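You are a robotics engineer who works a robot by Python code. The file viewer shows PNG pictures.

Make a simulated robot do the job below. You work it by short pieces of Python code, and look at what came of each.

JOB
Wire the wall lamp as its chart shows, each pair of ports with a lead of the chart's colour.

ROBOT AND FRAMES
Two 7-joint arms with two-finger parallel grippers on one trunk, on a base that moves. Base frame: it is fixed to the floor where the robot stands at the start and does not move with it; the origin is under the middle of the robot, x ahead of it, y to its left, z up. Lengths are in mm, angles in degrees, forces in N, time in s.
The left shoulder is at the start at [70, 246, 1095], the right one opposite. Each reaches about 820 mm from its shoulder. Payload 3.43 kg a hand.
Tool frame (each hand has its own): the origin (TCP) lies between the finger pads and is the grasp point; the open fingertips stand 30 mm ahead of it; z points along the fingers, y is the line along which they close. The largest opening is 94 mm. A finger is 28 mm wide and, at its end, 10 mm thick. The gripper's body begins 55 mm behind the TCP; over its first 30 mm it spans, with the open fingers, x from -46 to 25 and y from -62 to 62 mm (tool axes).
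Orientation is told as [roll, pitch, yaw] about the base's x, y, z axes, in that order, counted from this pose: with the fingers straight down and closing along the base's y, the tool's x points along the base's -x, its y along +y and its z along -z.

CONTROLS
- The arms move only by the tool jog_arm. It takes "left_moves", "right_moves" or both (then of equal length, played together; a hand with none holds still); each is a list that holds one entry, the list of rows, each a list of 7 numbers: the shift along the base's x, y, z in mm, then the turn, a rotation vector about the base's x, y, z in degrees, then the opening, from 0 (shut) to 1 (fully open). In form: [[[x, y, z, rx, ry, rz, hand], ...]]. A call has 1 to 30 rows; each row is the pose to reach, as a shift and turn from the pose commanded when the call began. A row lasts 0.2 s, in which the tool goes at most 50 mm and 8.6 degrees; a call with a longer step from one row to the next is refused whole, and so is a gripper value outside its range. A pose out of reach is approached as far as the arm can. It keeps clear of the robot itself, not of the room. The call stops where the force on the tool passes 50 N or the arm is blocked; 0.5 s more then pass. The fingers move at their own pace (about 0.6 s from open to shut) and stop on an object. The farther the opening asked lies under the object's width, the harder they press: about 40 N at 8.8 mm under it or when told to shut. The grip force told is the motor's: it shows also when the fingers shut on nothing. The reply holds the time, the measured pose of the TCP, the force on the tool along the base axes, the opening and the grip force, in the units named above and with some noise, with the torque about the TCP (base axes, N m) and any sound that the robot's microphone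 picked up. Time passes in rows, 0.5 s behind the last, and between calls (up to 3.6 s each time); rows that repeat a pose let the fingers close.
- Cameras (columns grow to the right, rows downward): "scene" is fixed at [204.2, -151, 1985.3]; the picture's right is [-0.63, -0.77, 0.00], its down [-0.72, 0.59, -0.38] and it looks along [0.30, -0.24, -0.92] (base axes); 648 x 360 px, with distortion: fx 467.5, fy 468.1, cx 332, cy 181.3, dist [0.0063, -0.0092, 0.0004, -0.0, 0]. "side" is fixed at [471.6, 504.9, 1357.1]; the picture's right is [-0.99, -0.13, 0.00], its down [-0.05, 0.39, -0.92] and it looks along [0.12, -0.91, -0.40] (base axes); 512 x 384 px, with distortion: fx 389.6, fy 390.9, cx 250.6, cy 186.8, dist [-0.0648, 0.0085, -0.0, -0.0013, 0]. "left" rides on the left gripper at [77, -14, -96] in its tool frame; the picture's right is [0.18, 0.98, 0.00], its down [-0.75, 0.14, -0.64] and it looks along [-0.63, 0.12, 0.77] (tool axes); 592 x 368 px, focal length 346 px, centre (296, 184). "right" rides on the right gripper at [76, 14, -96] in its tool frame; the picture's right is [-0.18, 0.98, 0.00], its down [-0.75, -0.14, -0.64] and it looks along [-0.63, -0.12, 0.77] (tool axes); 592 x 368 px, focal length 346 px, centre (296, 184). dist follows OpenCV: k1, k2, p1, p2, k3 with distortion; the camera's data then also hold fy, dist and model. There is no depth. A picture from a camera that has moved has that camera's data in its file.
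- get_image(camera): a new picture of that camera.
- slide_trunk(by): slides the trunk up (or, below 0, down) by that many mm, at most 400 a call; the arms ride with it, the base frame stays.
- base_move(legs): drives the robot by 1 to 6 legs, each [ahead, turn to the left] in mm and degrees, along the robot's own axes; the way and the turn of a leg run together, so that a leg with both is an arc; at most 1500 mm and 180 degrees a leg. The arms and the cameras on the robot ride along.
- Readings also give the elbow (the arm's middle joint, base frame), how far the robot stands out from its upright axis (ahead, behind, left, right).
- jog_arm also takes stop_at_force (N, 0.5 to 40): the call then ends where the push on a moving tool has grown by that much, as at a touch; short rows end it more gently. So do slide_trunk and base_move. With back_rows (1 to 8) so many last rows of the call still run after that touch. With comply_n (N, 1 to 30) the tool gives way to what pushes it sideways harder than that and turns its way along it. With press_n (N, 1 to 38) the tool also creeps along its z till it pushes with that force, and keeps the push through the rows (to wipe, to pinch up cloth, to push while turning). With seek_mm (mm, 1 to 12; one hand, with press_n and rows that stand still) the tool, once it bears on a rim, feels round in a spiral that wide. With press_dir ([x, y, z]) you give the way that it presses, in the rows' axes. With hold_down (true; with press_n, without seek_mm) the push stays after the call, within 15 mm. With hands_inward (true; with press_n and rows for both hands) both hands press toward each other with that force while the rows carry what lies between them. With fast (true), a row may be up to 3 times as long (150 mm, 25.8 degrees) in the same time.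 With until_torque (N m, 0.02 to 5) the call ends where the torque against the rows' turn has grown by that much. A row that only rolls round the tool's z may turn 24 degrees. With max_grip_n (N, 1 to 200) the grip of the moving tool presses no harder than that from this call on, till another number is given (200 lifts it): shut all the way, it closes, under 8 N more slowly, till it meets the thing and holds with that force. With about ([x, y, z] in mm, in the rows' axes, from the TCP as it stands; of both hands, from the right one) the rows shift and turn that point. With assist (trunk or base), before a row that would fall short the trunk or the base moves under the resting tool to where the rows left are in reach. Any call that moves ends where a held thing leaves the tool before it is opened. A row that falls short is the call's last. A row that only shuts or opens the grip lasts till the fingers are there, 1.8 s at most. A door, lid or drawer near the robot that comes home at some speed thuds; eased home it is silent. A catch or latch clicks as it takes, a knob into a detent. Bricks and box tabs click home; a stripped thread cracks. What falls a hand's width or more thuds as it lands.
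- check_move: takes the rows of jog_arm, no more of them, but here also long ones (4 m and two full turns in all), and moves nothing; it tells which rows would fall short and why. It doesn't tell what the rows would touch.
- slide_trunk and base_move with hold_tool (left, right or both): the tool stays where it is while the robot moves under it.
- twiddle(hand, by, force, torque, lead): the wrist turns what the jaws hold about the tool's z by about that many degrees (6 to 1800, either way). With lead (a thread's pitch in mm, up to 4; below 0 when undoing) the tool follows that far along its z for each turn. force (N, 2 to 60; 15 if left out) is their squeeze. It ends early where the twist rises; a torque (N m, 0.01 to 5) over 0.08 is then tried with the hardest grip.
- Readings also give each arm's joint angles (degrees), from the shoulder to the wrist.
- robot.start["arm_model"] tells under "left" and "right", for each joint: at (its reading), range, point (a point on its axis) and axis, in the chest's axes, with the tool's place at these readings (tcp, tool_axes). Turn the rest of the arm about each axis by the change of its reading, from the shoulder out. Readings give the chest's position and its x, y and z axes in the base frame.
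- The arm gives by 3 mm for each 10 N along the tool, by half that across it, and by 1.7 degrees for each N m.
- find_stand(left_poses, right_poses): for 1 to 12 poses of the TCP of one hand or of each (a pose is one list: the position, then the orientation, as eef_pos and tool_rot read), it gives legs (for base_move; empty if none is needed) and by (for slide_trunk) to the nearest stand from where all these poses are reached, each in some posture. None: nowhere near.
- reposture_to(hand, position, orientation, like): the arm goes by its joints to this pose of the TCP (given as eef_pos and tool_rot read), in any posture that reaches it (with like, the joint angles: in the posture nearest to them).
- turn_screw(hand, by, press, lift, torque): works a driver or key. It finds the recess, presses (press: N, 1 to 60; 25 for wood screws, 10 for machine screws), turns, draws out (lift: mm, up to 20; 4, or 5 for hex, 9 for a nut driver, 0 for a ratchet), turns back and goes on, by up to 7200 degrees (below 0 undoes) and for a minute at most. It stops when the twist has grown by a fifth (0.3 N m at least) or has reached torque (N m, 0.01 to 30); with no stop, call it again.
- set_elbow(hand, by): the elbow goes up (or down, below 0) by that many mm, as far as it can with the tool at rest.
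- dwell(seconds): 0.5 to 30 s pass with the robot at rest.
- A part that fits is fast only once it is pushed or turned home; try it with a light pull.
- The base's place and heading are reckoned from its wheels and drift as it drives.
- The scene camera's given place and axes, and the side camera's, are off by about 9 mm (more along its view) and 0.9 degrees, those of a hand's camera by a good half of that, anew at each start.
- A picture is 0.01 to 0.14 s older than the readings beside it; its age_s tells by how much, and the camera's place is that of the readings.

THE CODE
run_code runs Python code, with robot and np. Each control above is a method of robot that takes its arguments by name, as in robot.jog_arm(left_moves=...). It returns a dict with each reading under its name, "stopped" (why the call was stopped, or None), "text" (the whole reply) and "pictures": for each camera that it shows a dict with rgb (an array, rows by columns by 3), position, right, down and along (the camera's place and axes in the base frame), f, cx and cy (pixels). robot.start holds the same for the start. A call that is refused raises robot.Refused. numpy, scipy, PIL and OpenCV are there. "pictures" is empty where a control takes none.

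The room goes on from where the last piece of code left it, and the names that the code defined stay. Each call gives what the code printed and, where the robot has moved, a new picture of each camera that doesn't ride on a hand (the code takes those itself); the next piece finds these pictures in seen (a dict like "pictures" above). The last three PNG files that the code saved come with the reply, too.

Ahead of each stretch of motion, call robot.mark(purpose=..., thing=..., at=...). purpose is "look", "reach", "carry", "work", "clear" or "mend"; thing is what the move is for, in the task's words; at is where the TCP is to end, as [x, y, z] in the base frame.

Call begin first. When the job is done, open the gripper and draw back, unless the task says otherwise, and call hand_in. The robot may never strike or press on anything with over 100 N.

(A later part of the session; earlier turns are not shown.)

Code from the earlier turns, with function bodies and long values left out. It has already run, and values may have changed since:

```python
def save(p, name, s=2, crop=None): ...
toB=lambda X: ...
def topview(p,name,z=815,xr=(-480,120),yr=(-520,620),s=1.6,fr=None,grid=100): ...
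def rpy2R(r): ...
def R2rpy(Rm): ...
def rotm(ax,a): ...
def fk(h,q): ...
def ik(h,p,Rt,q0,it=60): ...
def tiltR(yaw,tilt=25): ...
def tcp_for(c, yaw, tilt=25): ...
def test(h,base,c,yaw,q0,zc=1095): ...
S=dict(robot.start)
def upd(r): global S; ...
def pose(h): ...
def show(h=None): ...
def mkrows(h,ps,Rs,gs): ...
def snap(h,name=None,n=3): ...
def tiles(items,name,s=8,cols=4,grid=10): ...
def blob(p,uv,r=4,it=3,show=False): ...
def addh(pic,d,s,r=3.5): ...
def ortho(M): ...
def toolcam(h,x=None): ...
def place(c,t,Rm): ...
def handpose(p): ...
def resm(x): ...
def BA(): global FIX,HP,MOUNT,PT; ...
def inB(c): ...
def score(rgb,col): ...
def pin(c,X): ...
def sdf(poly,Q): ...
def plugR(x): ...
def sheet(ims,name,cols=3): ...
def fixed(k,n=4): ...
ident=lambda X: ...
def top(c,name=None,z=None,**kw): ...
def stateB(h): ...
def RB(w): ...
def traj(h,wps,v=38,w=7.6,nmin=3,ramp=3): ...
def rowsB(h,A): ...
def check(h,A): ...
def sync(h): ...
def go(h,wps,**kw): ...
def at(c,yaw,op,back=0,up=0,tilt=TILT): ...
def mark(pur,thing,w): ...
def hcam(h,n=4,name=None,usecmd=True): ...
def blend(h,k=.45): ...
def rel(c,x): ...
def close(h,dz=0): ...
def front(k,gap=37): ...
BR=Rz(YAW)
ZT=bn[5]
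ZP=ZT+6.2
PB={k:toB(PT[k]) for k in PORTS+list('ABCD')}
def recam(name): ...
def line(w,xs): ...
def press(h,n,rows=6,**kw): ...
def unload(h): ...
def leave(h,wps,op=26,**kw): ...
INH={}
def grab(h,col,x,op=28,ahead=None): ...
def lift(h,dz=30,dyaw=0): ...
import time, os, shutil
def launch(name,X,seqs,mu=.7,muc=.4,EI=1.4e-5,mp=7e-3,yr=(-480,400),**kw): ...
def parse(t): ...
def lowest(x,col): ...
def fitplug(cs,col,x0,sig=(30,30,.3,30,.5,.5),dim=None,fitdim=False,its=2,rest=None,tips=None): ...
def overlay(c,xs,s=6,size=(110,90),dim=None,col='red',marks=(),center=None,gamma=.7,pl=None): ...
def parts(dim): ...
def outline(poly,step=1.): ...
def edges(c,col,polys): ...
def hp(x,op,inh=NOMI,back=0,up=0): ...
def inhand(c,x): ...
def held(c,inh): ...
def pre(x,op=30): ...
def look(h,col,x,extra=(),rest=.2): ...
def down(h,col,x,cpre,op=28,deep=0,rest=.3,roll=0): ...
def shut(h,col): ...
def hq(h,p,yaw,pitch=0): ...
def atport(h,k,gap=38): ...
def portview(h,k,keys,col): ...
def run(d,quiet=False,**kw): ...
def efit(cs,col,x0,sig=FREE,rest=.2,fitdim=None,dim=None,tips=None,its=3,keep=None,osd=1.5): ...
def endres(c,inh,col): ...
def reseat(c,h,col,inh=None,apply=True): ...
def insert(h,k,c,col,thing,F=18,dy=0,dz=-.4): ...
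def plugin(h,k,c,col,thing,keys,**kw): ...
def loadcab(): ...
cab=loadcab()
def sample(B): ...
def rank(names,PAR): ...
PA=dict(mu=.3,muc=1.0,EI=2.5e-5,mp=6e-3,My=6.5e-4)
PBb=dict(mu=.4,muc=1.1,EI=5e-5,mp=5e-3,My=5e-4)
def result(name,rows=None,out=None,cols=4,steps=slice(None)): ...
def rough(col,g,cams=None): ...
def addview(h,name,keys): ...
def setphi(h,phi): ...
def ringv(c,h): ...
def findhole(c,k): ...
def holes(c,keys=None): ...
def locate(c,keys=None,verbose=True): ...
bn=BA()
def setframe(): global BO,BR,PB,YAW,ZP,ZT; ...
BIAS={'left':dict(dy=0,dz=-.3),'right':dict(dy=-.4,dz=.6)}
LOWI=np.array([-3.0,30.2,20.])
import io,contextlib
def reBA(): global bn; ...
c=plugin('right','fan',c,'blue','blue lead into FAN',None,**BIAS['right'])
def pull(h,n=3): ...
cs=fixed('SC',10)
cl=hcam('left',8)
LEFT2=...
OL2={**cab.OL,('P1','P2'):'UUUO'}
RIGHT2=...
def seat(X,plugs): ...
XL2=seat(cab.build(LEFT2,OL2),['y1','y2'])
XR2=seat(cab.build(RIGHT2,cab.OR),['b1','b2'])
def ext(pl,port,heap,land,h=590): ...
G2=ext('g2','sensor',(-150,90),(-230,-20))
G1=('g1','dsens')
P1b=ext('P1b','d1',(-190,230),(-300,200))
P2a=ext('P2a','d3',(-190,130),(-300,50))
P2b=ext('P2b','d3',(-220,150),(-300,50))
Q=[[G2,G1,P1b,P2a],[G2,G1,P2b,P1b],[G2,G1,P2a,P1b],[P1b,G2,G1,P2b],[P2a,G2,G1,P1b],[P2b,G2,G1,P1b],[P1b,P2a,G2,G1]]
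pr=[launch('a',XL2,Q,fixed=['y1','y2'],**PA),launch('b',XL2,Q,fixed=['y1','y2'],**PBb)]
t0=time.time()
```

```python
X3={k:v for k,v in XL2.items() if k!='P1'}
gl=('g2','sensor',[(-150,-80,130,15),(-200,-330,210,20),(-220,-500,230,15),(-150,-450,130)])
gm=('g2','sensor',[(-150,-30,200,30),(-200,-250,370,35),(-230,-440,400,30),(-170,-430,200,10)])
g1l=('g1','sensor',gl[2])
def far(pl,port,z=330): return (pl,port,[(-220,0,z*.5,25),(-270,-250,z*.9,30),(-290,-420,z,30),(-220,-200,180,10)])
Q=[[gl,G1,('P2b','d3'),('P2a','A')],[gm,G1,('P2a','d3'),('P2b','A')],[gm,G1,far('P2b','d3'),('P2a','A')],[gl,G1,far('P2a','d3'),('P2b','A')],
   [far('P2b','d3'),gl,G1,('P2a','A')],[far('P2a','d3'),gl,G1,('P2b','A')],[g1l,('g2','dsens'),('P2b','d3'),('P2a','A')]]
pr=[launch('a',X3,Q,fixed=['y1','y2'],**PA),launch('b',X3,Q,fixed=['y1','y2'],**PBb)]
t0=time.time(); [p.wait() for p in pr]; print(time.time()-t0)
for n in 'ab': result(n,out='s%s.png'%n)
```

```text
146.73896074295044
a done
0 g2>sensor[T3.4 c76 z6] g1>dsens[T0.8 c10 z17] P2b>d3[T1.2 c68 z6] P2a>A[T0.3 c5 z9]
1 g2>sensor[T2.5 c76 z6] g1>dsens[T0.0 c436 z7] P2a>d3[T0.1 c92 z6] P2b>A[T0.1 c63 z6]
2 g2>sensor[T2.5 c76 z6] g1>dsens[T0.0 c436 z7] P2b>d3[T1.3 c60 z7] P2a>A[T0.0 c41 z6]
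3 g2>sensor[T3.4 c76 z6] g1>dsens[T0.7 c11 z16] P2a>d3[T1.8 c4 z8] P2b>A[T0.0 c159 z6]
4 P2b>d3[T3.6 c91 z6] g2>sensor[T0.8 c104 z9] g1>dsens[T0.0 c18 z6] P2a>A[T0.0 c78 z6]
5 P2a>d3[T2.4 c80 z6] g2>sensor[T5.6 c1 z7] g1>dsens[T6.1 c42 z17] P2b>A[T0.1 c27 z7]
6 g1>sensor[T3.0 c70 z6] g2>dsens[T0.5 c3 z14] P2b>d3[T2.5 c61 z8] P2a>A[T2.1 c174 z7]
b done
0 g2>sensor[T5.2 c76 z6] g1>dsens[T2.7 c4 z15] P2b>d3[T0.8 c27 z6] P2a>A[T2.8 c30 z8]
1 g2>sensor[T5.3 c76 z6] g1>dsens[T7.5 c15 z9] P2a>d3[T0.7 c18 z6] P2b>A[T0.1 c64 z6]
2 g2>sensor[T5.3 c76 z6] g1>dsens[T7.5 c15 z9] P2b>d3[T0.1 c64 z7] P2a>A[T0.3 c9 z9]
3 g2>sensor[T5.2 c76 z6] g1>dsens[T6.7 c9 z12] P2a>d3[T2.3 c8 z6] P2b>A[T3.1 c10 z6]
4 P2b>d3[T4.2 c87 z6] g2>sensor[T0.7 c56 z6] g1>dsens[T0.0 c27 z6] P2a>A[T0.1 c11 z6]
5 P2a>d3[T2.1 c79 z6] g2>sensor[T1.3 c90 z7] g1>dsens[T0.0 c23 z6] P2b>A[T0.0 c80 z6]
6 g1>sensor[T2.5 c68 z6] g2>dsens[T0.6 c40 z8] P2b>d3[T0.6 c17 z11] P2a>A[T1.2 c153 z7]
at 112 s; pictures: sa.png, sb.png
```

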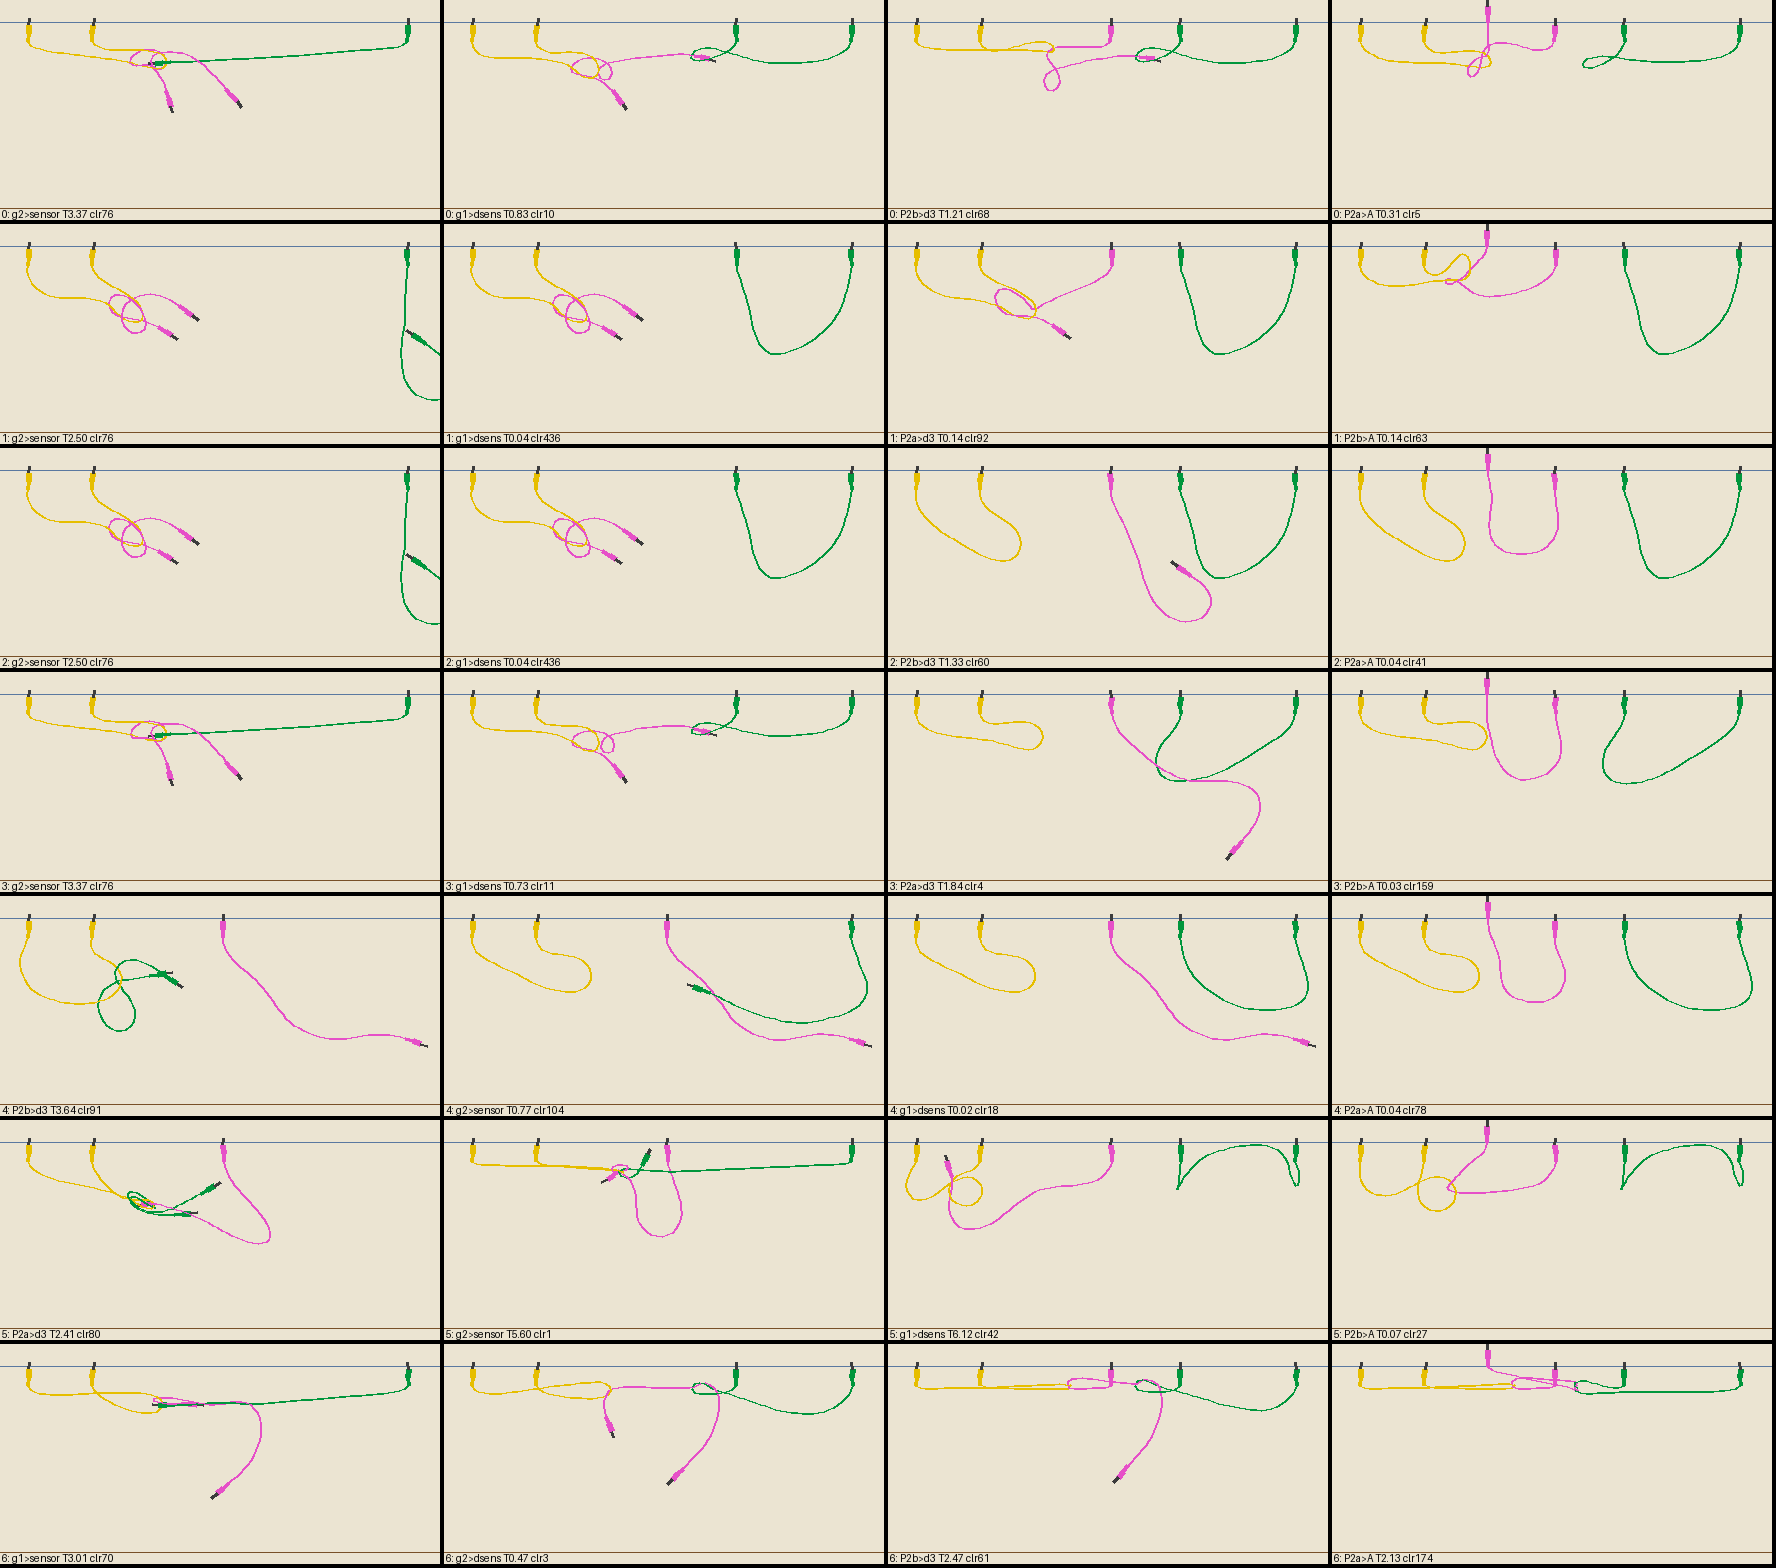

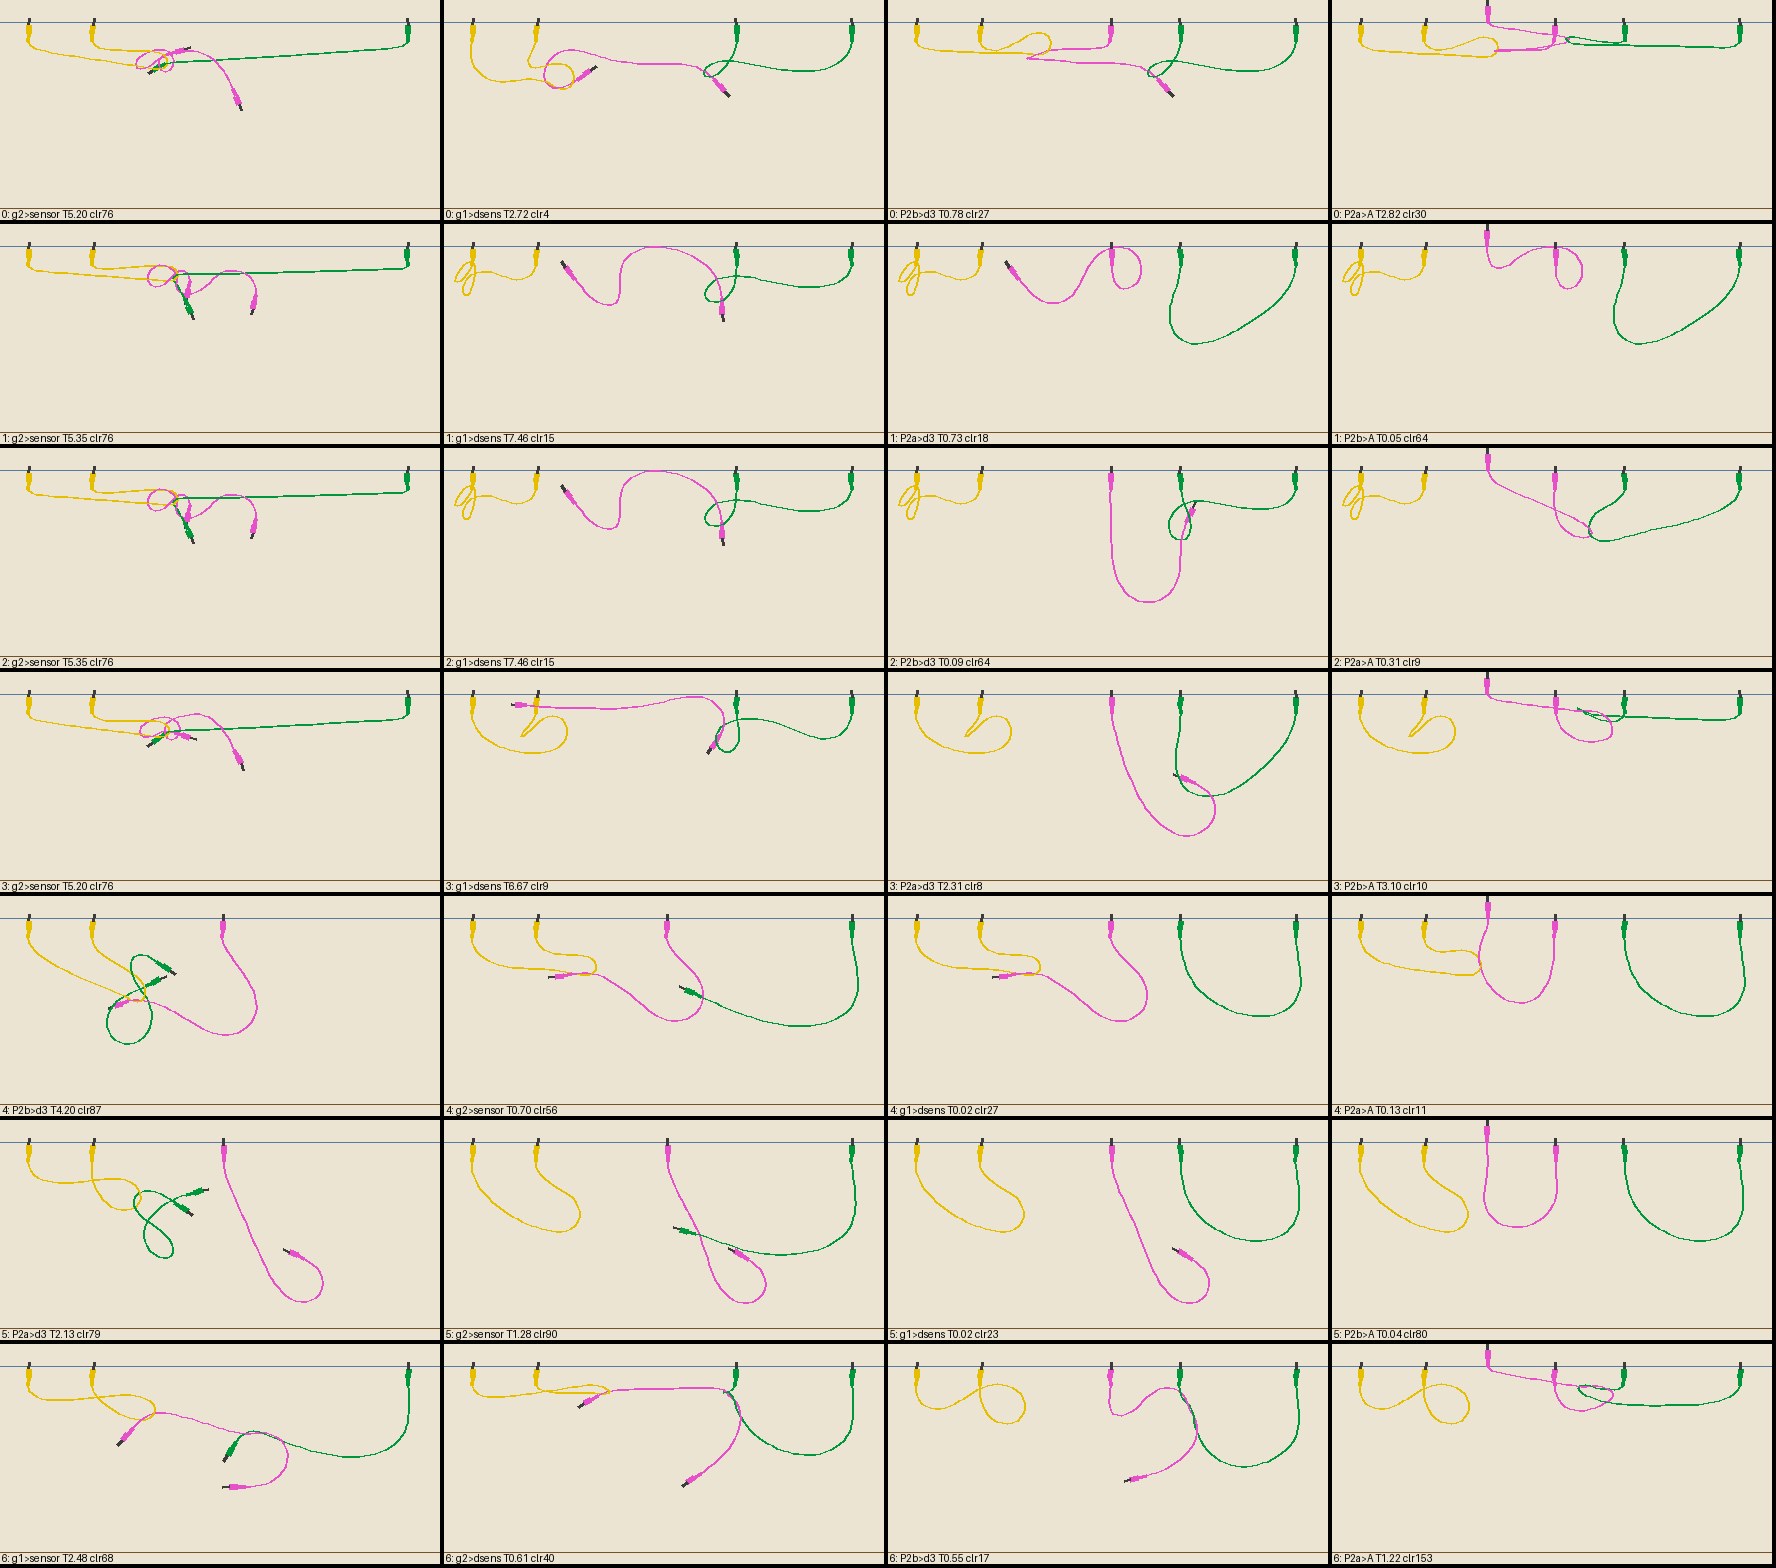

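```python
PS=[PA,PBb,dict(mu=.22,muc=1.1,EI=1e-5,mp=7.4e-3,My=7.6e-4),dict(mu=.37,muc=.9,EI=5.7e-5,mp=4.1e-3,My=5.8e-4)]
def multi(X,Q,PS=PS,**kw):
    pr=[]
    for n,ps in zip('ab',(PS[:len(PS)//2],PS[len(PS)//2:])):
        P_={k:np.array([p[k] for q in Q for p in ps]) for k in PA}; pr.append(launch(n,X,[q for q in Q for p in ps],**P_,**kw))
    t0=time.time(); [p.wait() for p in pr]; print(round(time.time()-t0),open('a.err').read()[-300:])
dn=[(-270,-80,540,50),(-270,-100,450,40),(-190,-300,240,20)]
V1=('g2','sensor',[(-130,70,200,30),(-140,90,450,60),(-160,60,680,70),(-190,0,760,70)]+dn)
V2=('g2','sensor',[(-140,20,180,30),(-170,-100,420,50),(-200,-220,660,60)]+dn)
V3=('g2','sensor',[(-190,70,200,30),(-290,60,430,50),(-380,0,680,60)]+dn)
W1=('P2b','d3',[(-240,130,200,30),(-230,160,450,60),(-220,130,680,70),(-230,80,760,70),(-300,80,540,50),(-300,60,450,40),(-180,-20,220,20)])
W2=('P2a','d3',W1[2])
multi(XL2,[[V1],[V2],[V3],[W1],[W2]],fixed=['y1','y2'])
I=[]
ra=result('a')[0]; rb=result('b')[0]
for q in range(5): I+=[ra[2*q][0],ra[2*q+1][0],rb[2*q][0],rb[2*q+1][0]]
sheet(I,'sa.png',4)
```

```text
96 
a done
0 g2>sensor[T0.9 c67 z6]
1 g2>sensor[T1.6 c69 z6]
2 g2>sensor[T1.0 c67 z6]
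3 g2>sensor[T1.1 c69 z6]
4 g2>sensor[T1.0 c67 z6]
5 g2>sensor[T1.3 c69 z6]
6 P2b>d3[T2.9 c90 z6]
7 P2b>d3[T3.3 c87 z6]
8 P2a>d3[T2.2 c70 z6]
9 P2a>d3[T2.3 c71 z6]
b done
0 g2>sensor[T0.8 c67 z6]
1 g2>sensor[T1.1 c70 z6]
2 g2>sensor[T1.6 c67 z6]
3 g2>sensor[T0.7 c70 z6]
4 g2>sensor[T1.0 c67 z6]
5 g2>sensor[T1.4 c70 z6]
6 P2b>d3[T2.9 c92 z6]
7 P2b>d3[T2.0 c86 z7]
8 P2a>d3[T2.8 c70 z6]
9 P2a>d3[T2.3 c71 z6]
at 112 s; pictures: sa.png
```

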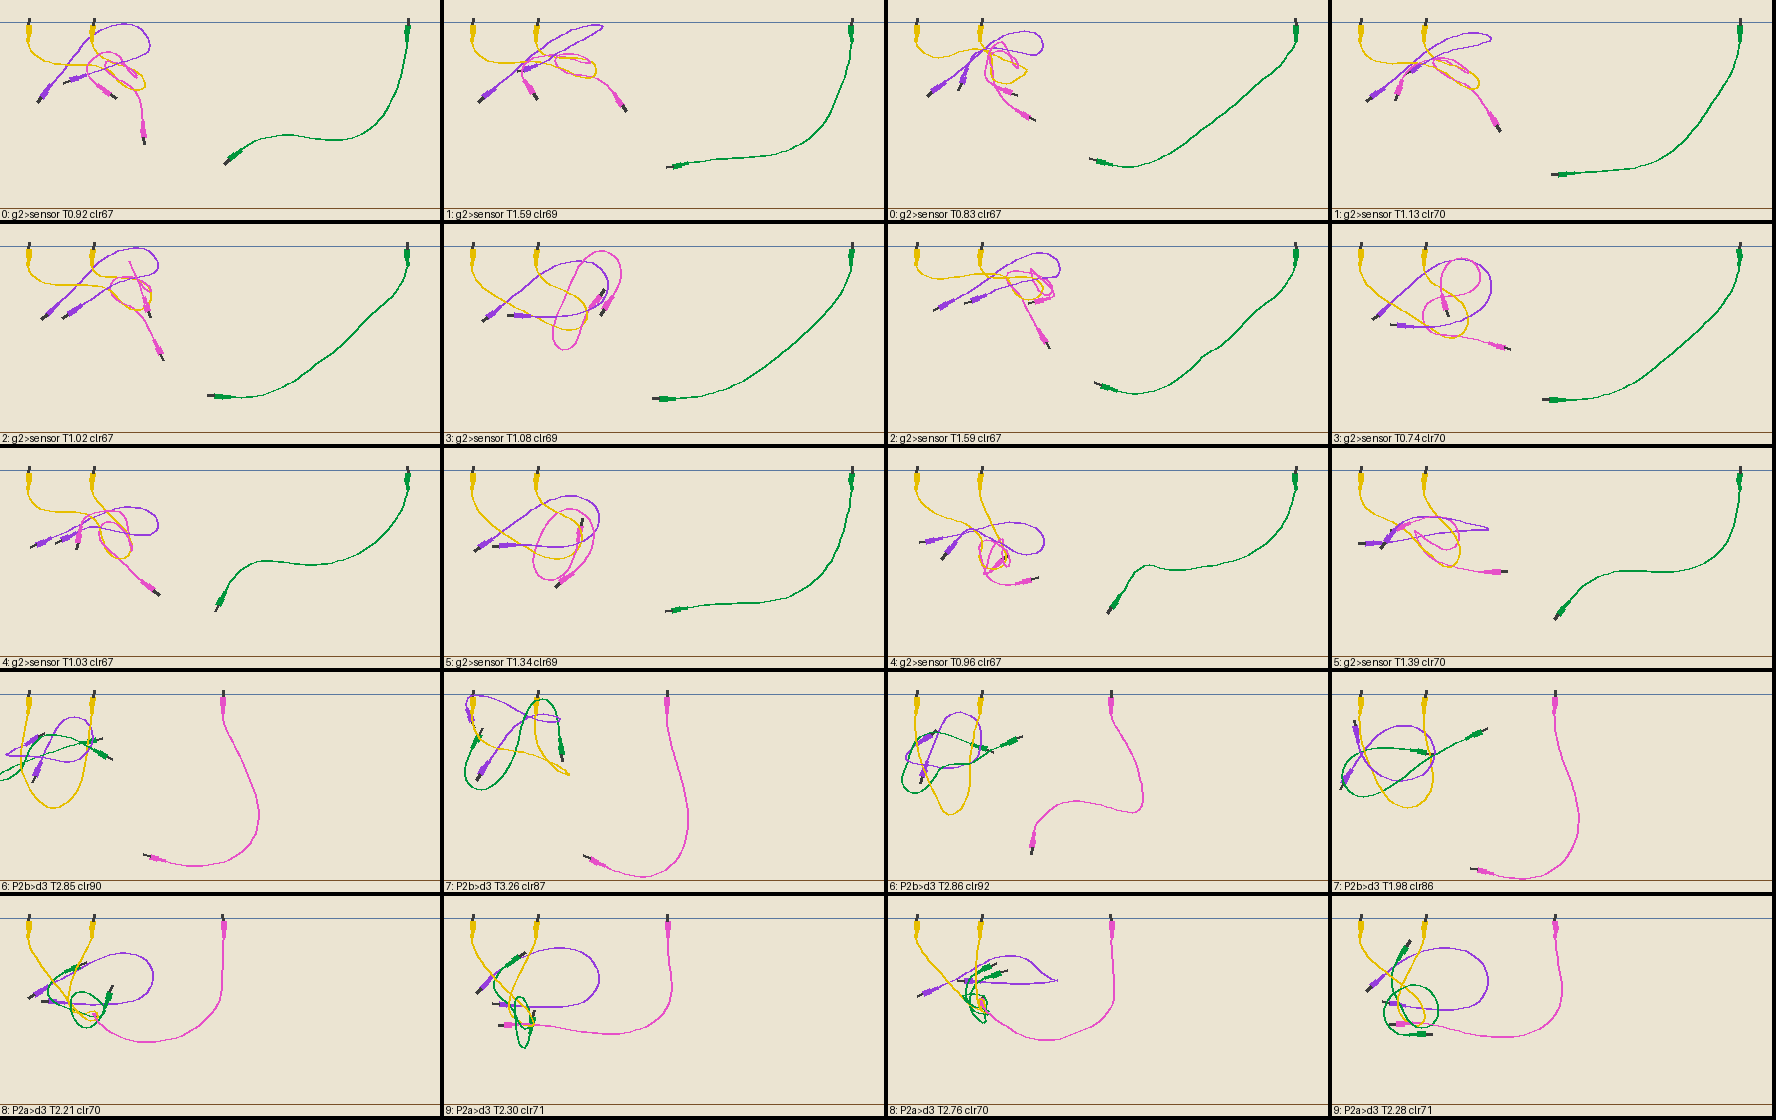

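```python
NOMI=LOWI; x=np.array([-104,-465,ZP,-58,0,0]); unload('right')
A=leave('right',[pre(x)]); check('right',A)
mark('reach','purple lead',hp(x,28)); run({'right':A}); blend('right')
cpre,x=look('right','purple',x)
```

```text
13 every row is in reach
right err [-0.7 -0.7 -0. ] [ 0.3  0.3 -0.1]
right B [-116.7 -446.6  907.1] rpyB [ -0.1 -19.6 -58.1] F(B) [ 0.1  0.3 -0.6] open 28.6 grip 0.1 q [108, 78, 67, 94, -77, -95, 104]
t 116.9 stopped None
plug [-102.46 -476.22  825.35  -60.39   -2.89    1.88] rms 0.22 sd [0.13 0.27 0.33 0.33 1.53 1.62] n [114, 19]
at 117 s; pictures: scene, side, right.png, t.png
```

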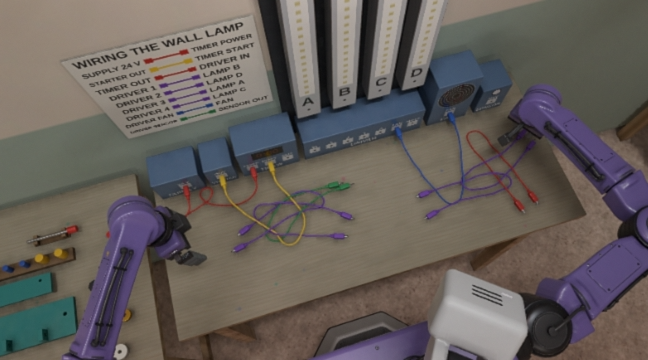

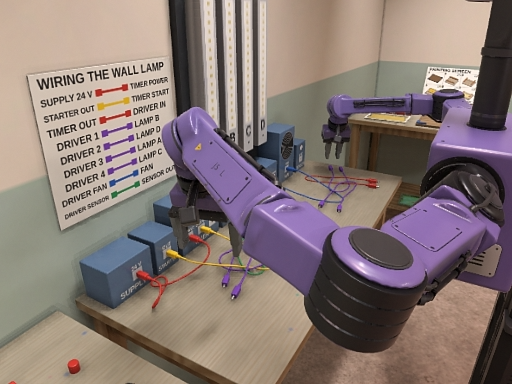

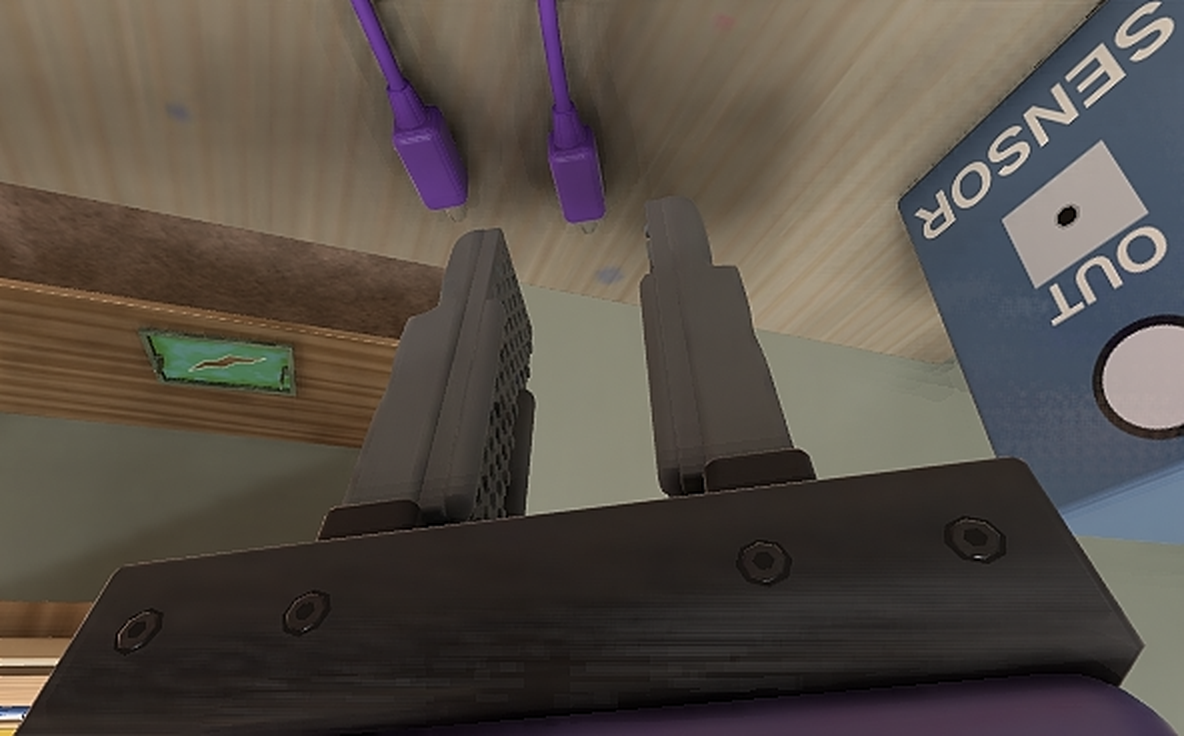

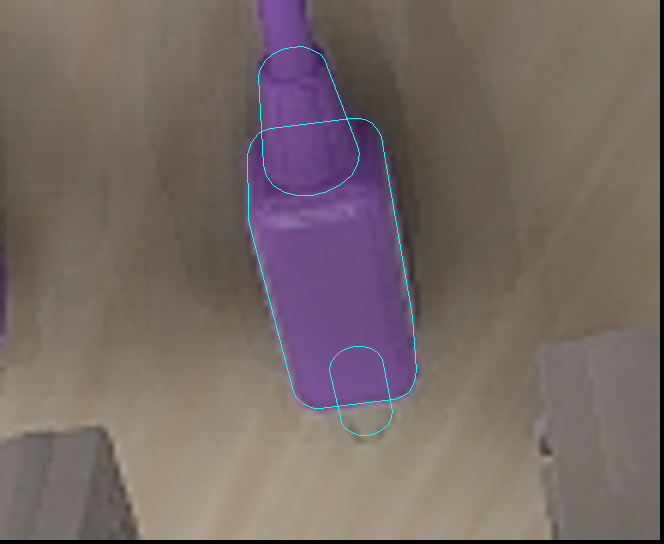

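```python
addview('right','R6',['sensor'])
x[5]=0
c,x=down('right','purple',x,cpre,op=26)
if shut('right','purple'):
    tgt=atport('right','d4')
    A=traj('right',[hq('right',[-106,-466,860],-57),hq('right',[-130,-290,950],-20),hq('right',[-115,-110,905],0),tgt],v=32,w=7); check('right',A)
    mark('carry','purple lead',tgt); run({'right':A}); blend('right')
    reseat(hcam('right'),'right','purple',apply=False); c,d=portview('right','d4',None,'purple')
```

```text
sensor [533.5 108.2] [ 0.   -2.76 -0.13]
plug [-103.01 -475.4   825.38  -60.5    -3.38   -0.14] rms 0.4 sd [0.16 0.4  0.38 0.22 0.86 1.01] offs [0.4 1.2] | in hand [-2.1  30.76 20.37] side 0.1 skew -0.2 F [-0.2, -0.5, 0.1] None
opening 11.8 40.0
19 every row is in reach
right err [-1.8  2.2 -0.3] [-0.1  0.2 -0.1]
right B [-52.4 -89.6 891.1] rpyB [ -0.1 -20.2  -0.1] F(B) [ 0.1 -0.3 -1.1] open 12.0 grip 39.6 q [97, 42, 76, 98, -80, -83, 83]
t 123.8 stopped None
end residuals [ 1.68 -0.69] (8, 6) -> [-2.55 30.48 18.94]
tcp by ['d2', 'd3', 'dsens'] [-52.88 -89.52 890.76] shift [ 0.05 -0.4   0.12] res [-0.1 -0.   0.1 -0.  -0.   0.1]
plug [-40.28 -89.62 862.62  -0.08  -0.15  -0.16] tip-hole [-17.28   2.11  -0.73]
at 124 s; pictures: scene, side, g.png, right.png, t.png
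```

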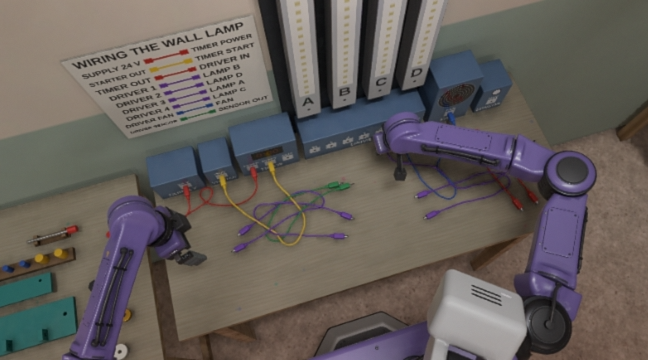

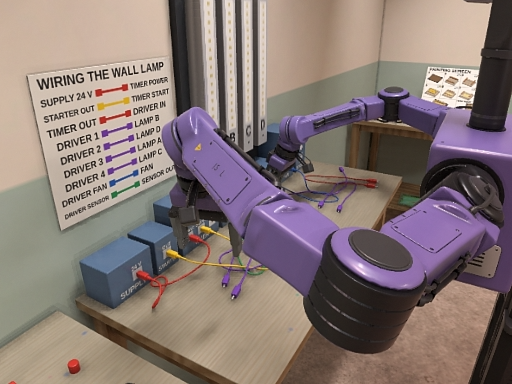

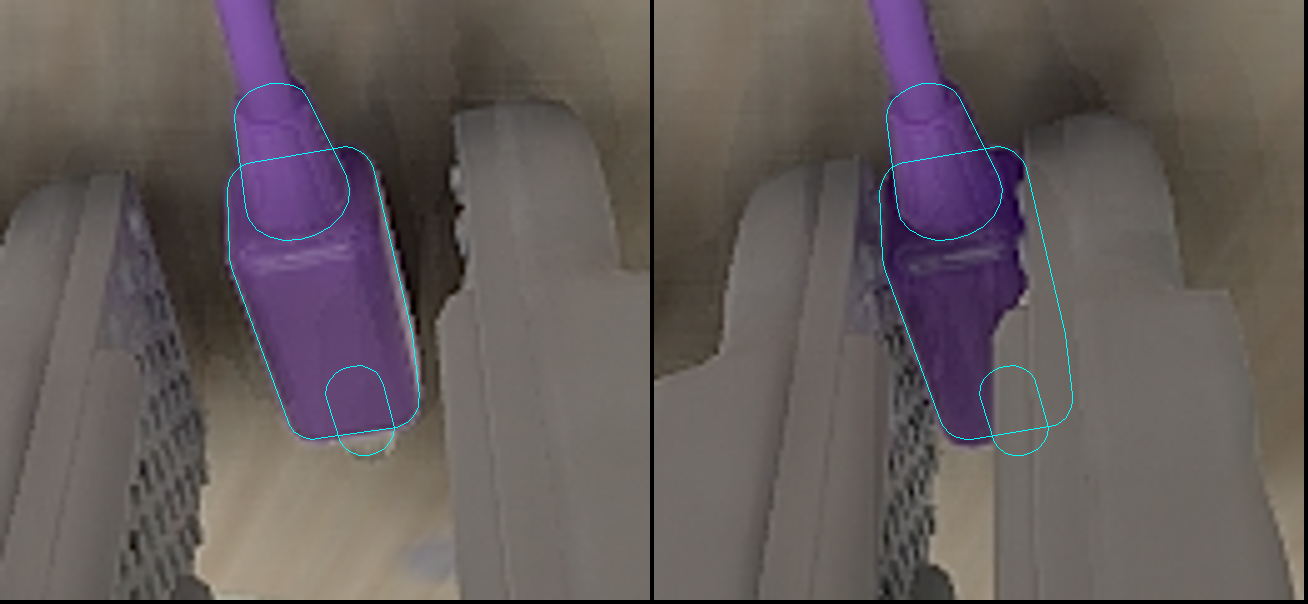

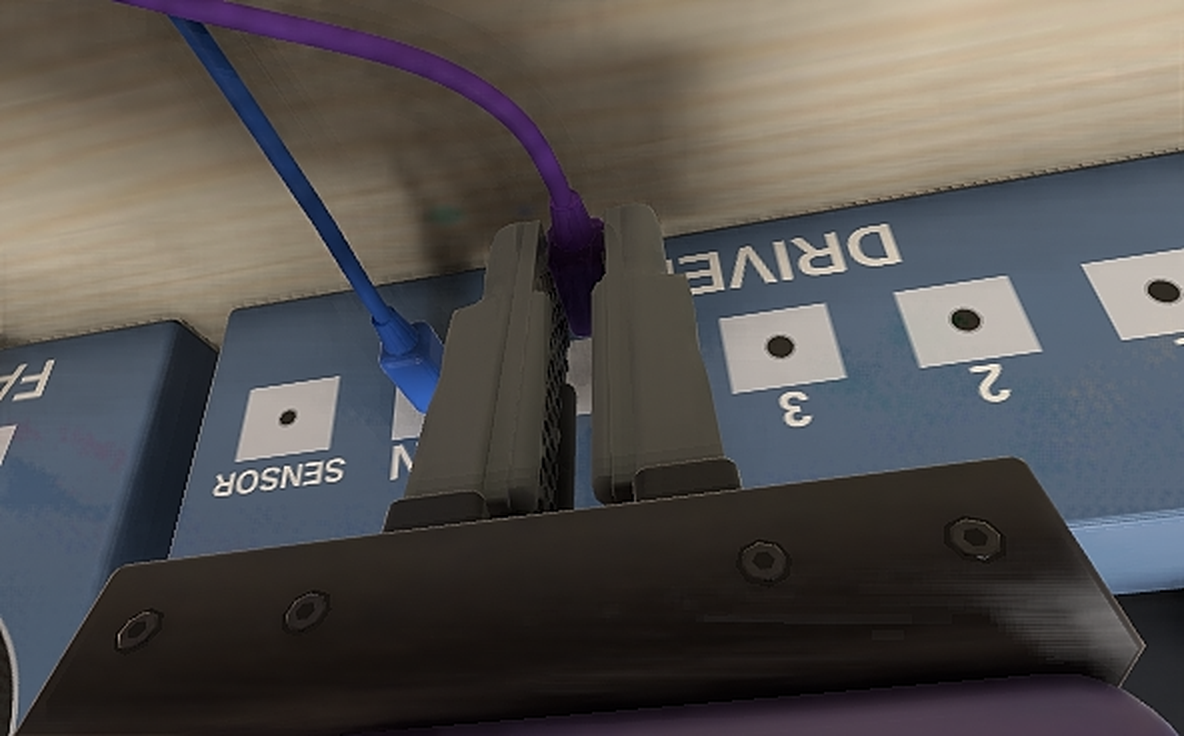

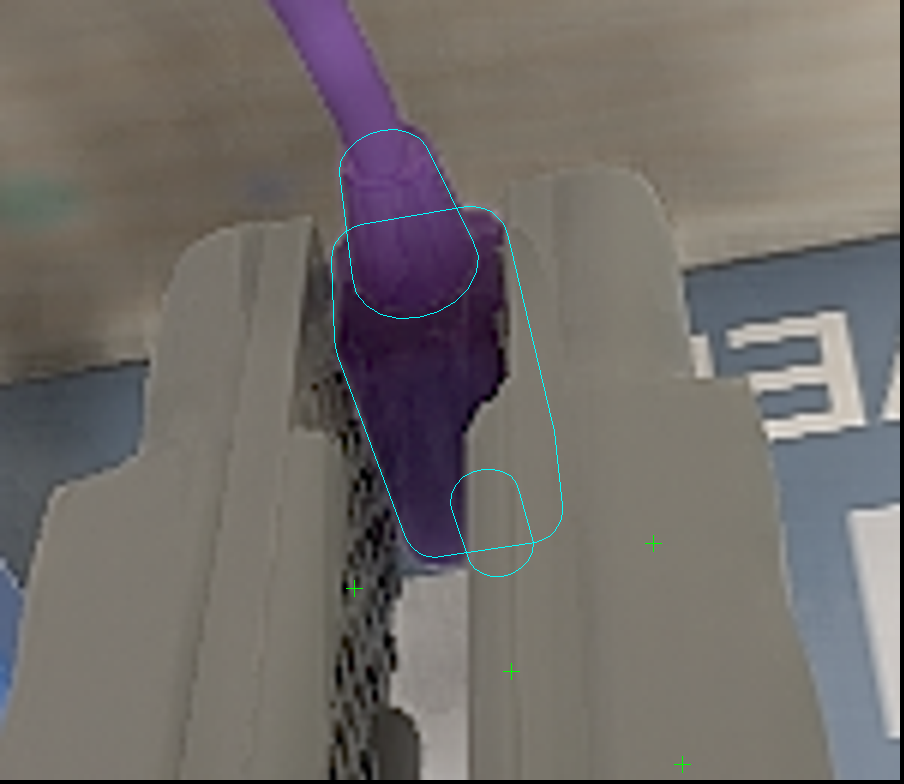

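```python
INH['right']=np.array([-2.4,30.55,19.3]); BIAS['right']=dict(dy=-.2,dz=.3)
c=plugin('right','d4',c,'purple','purple lead into DRIVER 4',None,**BIAS['right'])
cs=fixed('SC',10); top(cs,'top.png',xr=(-340,20),yr=(-540,180),s=2.6,grid=50,z=ZT+8)
ims=[]
for g in[(-108,42,-90),(-95,70,-90)]:
    xg,e=efit([cs],'green',[g[0],g[1],ZP,g[2],0,0],sig=(5,5,.1,8,.1,.1),rest=None); print(xg,e)
```

```text
right err [-12.    1.3  -1.1] [-0.1  1.1  0.4]
right B [-27.  -91.9 891. ] rpyB [  0.  -18.2   0.4] F(B) [-4.7  0.6  0.4] open 12.0 grip 39.8 q [96, 39, 78, 89, -76, -83, 77]
t 127.1 stopped stopped in row 14 (right hand): the force on the tool changed by as much as was asked; the commanded pose now lies on the row's line, as far along as the tool got
['heard: snap', "stopped in row 14 (right hand): the force on the tool changed by as much as was asked; the commanded pose now lies on the row's line, as far along as the tool got"]
expected seat [-27.  -92.  891.6]
tcp by ['d2', 'd3', 'dsens'] [-26.24 -91.82 891.78] shift [ 0.42 -0.32  0.74] res [-0.1  0.   0.2 -0.  -0.1 -0. ]
pull force [ 0.4  3.4 -2.1] X [-27.5 -92.  890.6]
tcp by ['d2', 'd3', 'dsens'] [-26.76 -91.87 891.31] shift [0.54 0.44 0.41] res [-0.   0.1  0.1  0.  -0.  -0. ]
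[-107.48   44.41  824.75  -91.06   -0.     -0.  ] 0.1975406256779037
[-95.29  70.79 824.75 -93.67  -0.    -0.  ] 0.46383136415889364
at 128 s; pictures: scene, side, right.png, top.png
```

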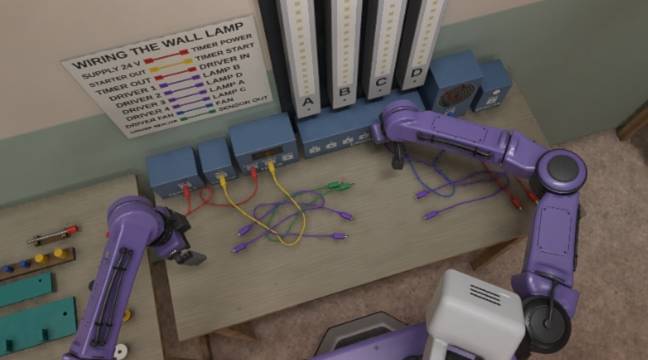

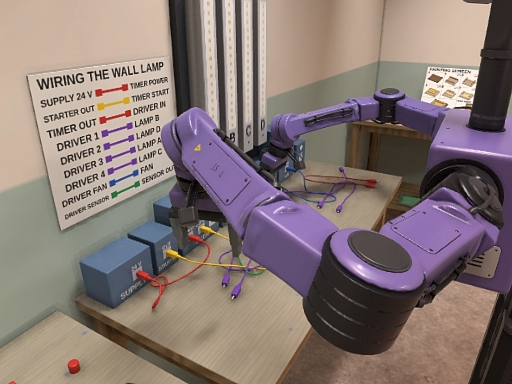

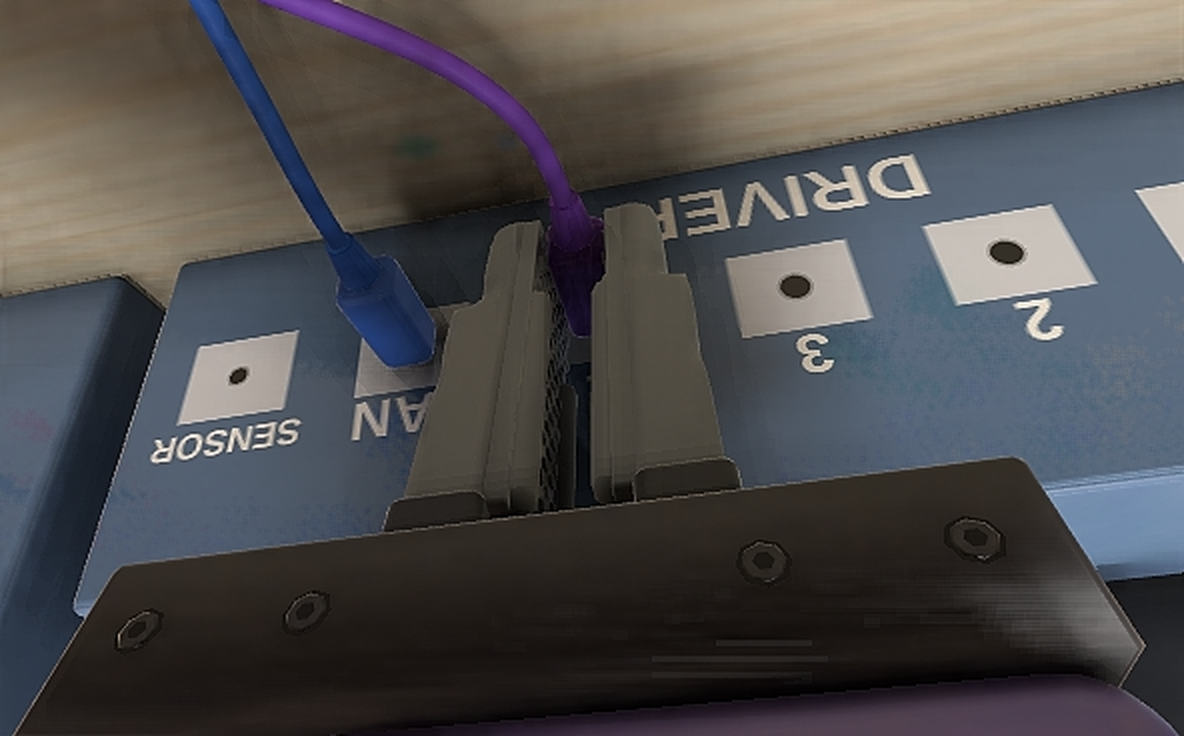

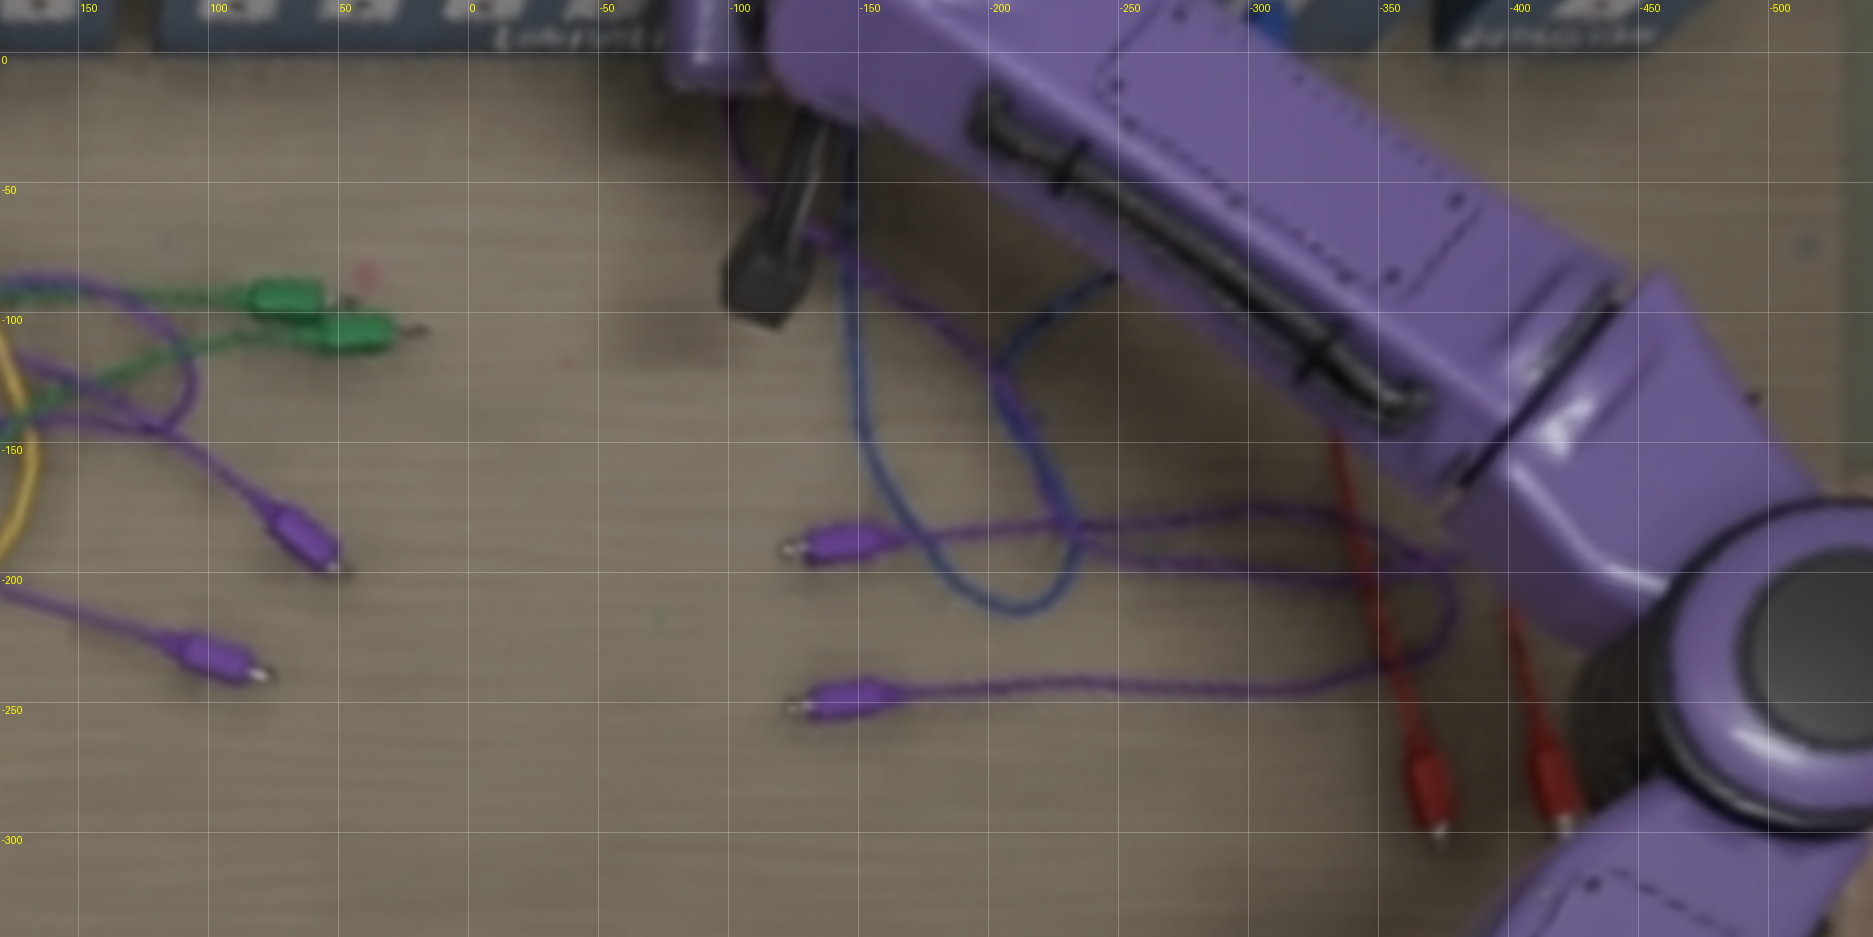

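```python
r=pull('right',3); print([l for l in r['text'].split('\n') if 'allow' in l])
unload('right'); xg=np.array([-107.5,44.4,ZP,-91,0,0])
A=leave('right',[[-95,0,925,-45,20,0,26],pre(xg,24)]); check('right',A)
check('right',np.r_[A,[hp(xg,20)]])
```

```text
pull force [ 4.2  5.  -2. ] X [-27.  -92.  891.1]
["right joints allow a turn about the tool's z of: [170.0, -250.0]"]
17 every row is in reach
18 every row is in reach
at 129 s; pictures: scene, side
```

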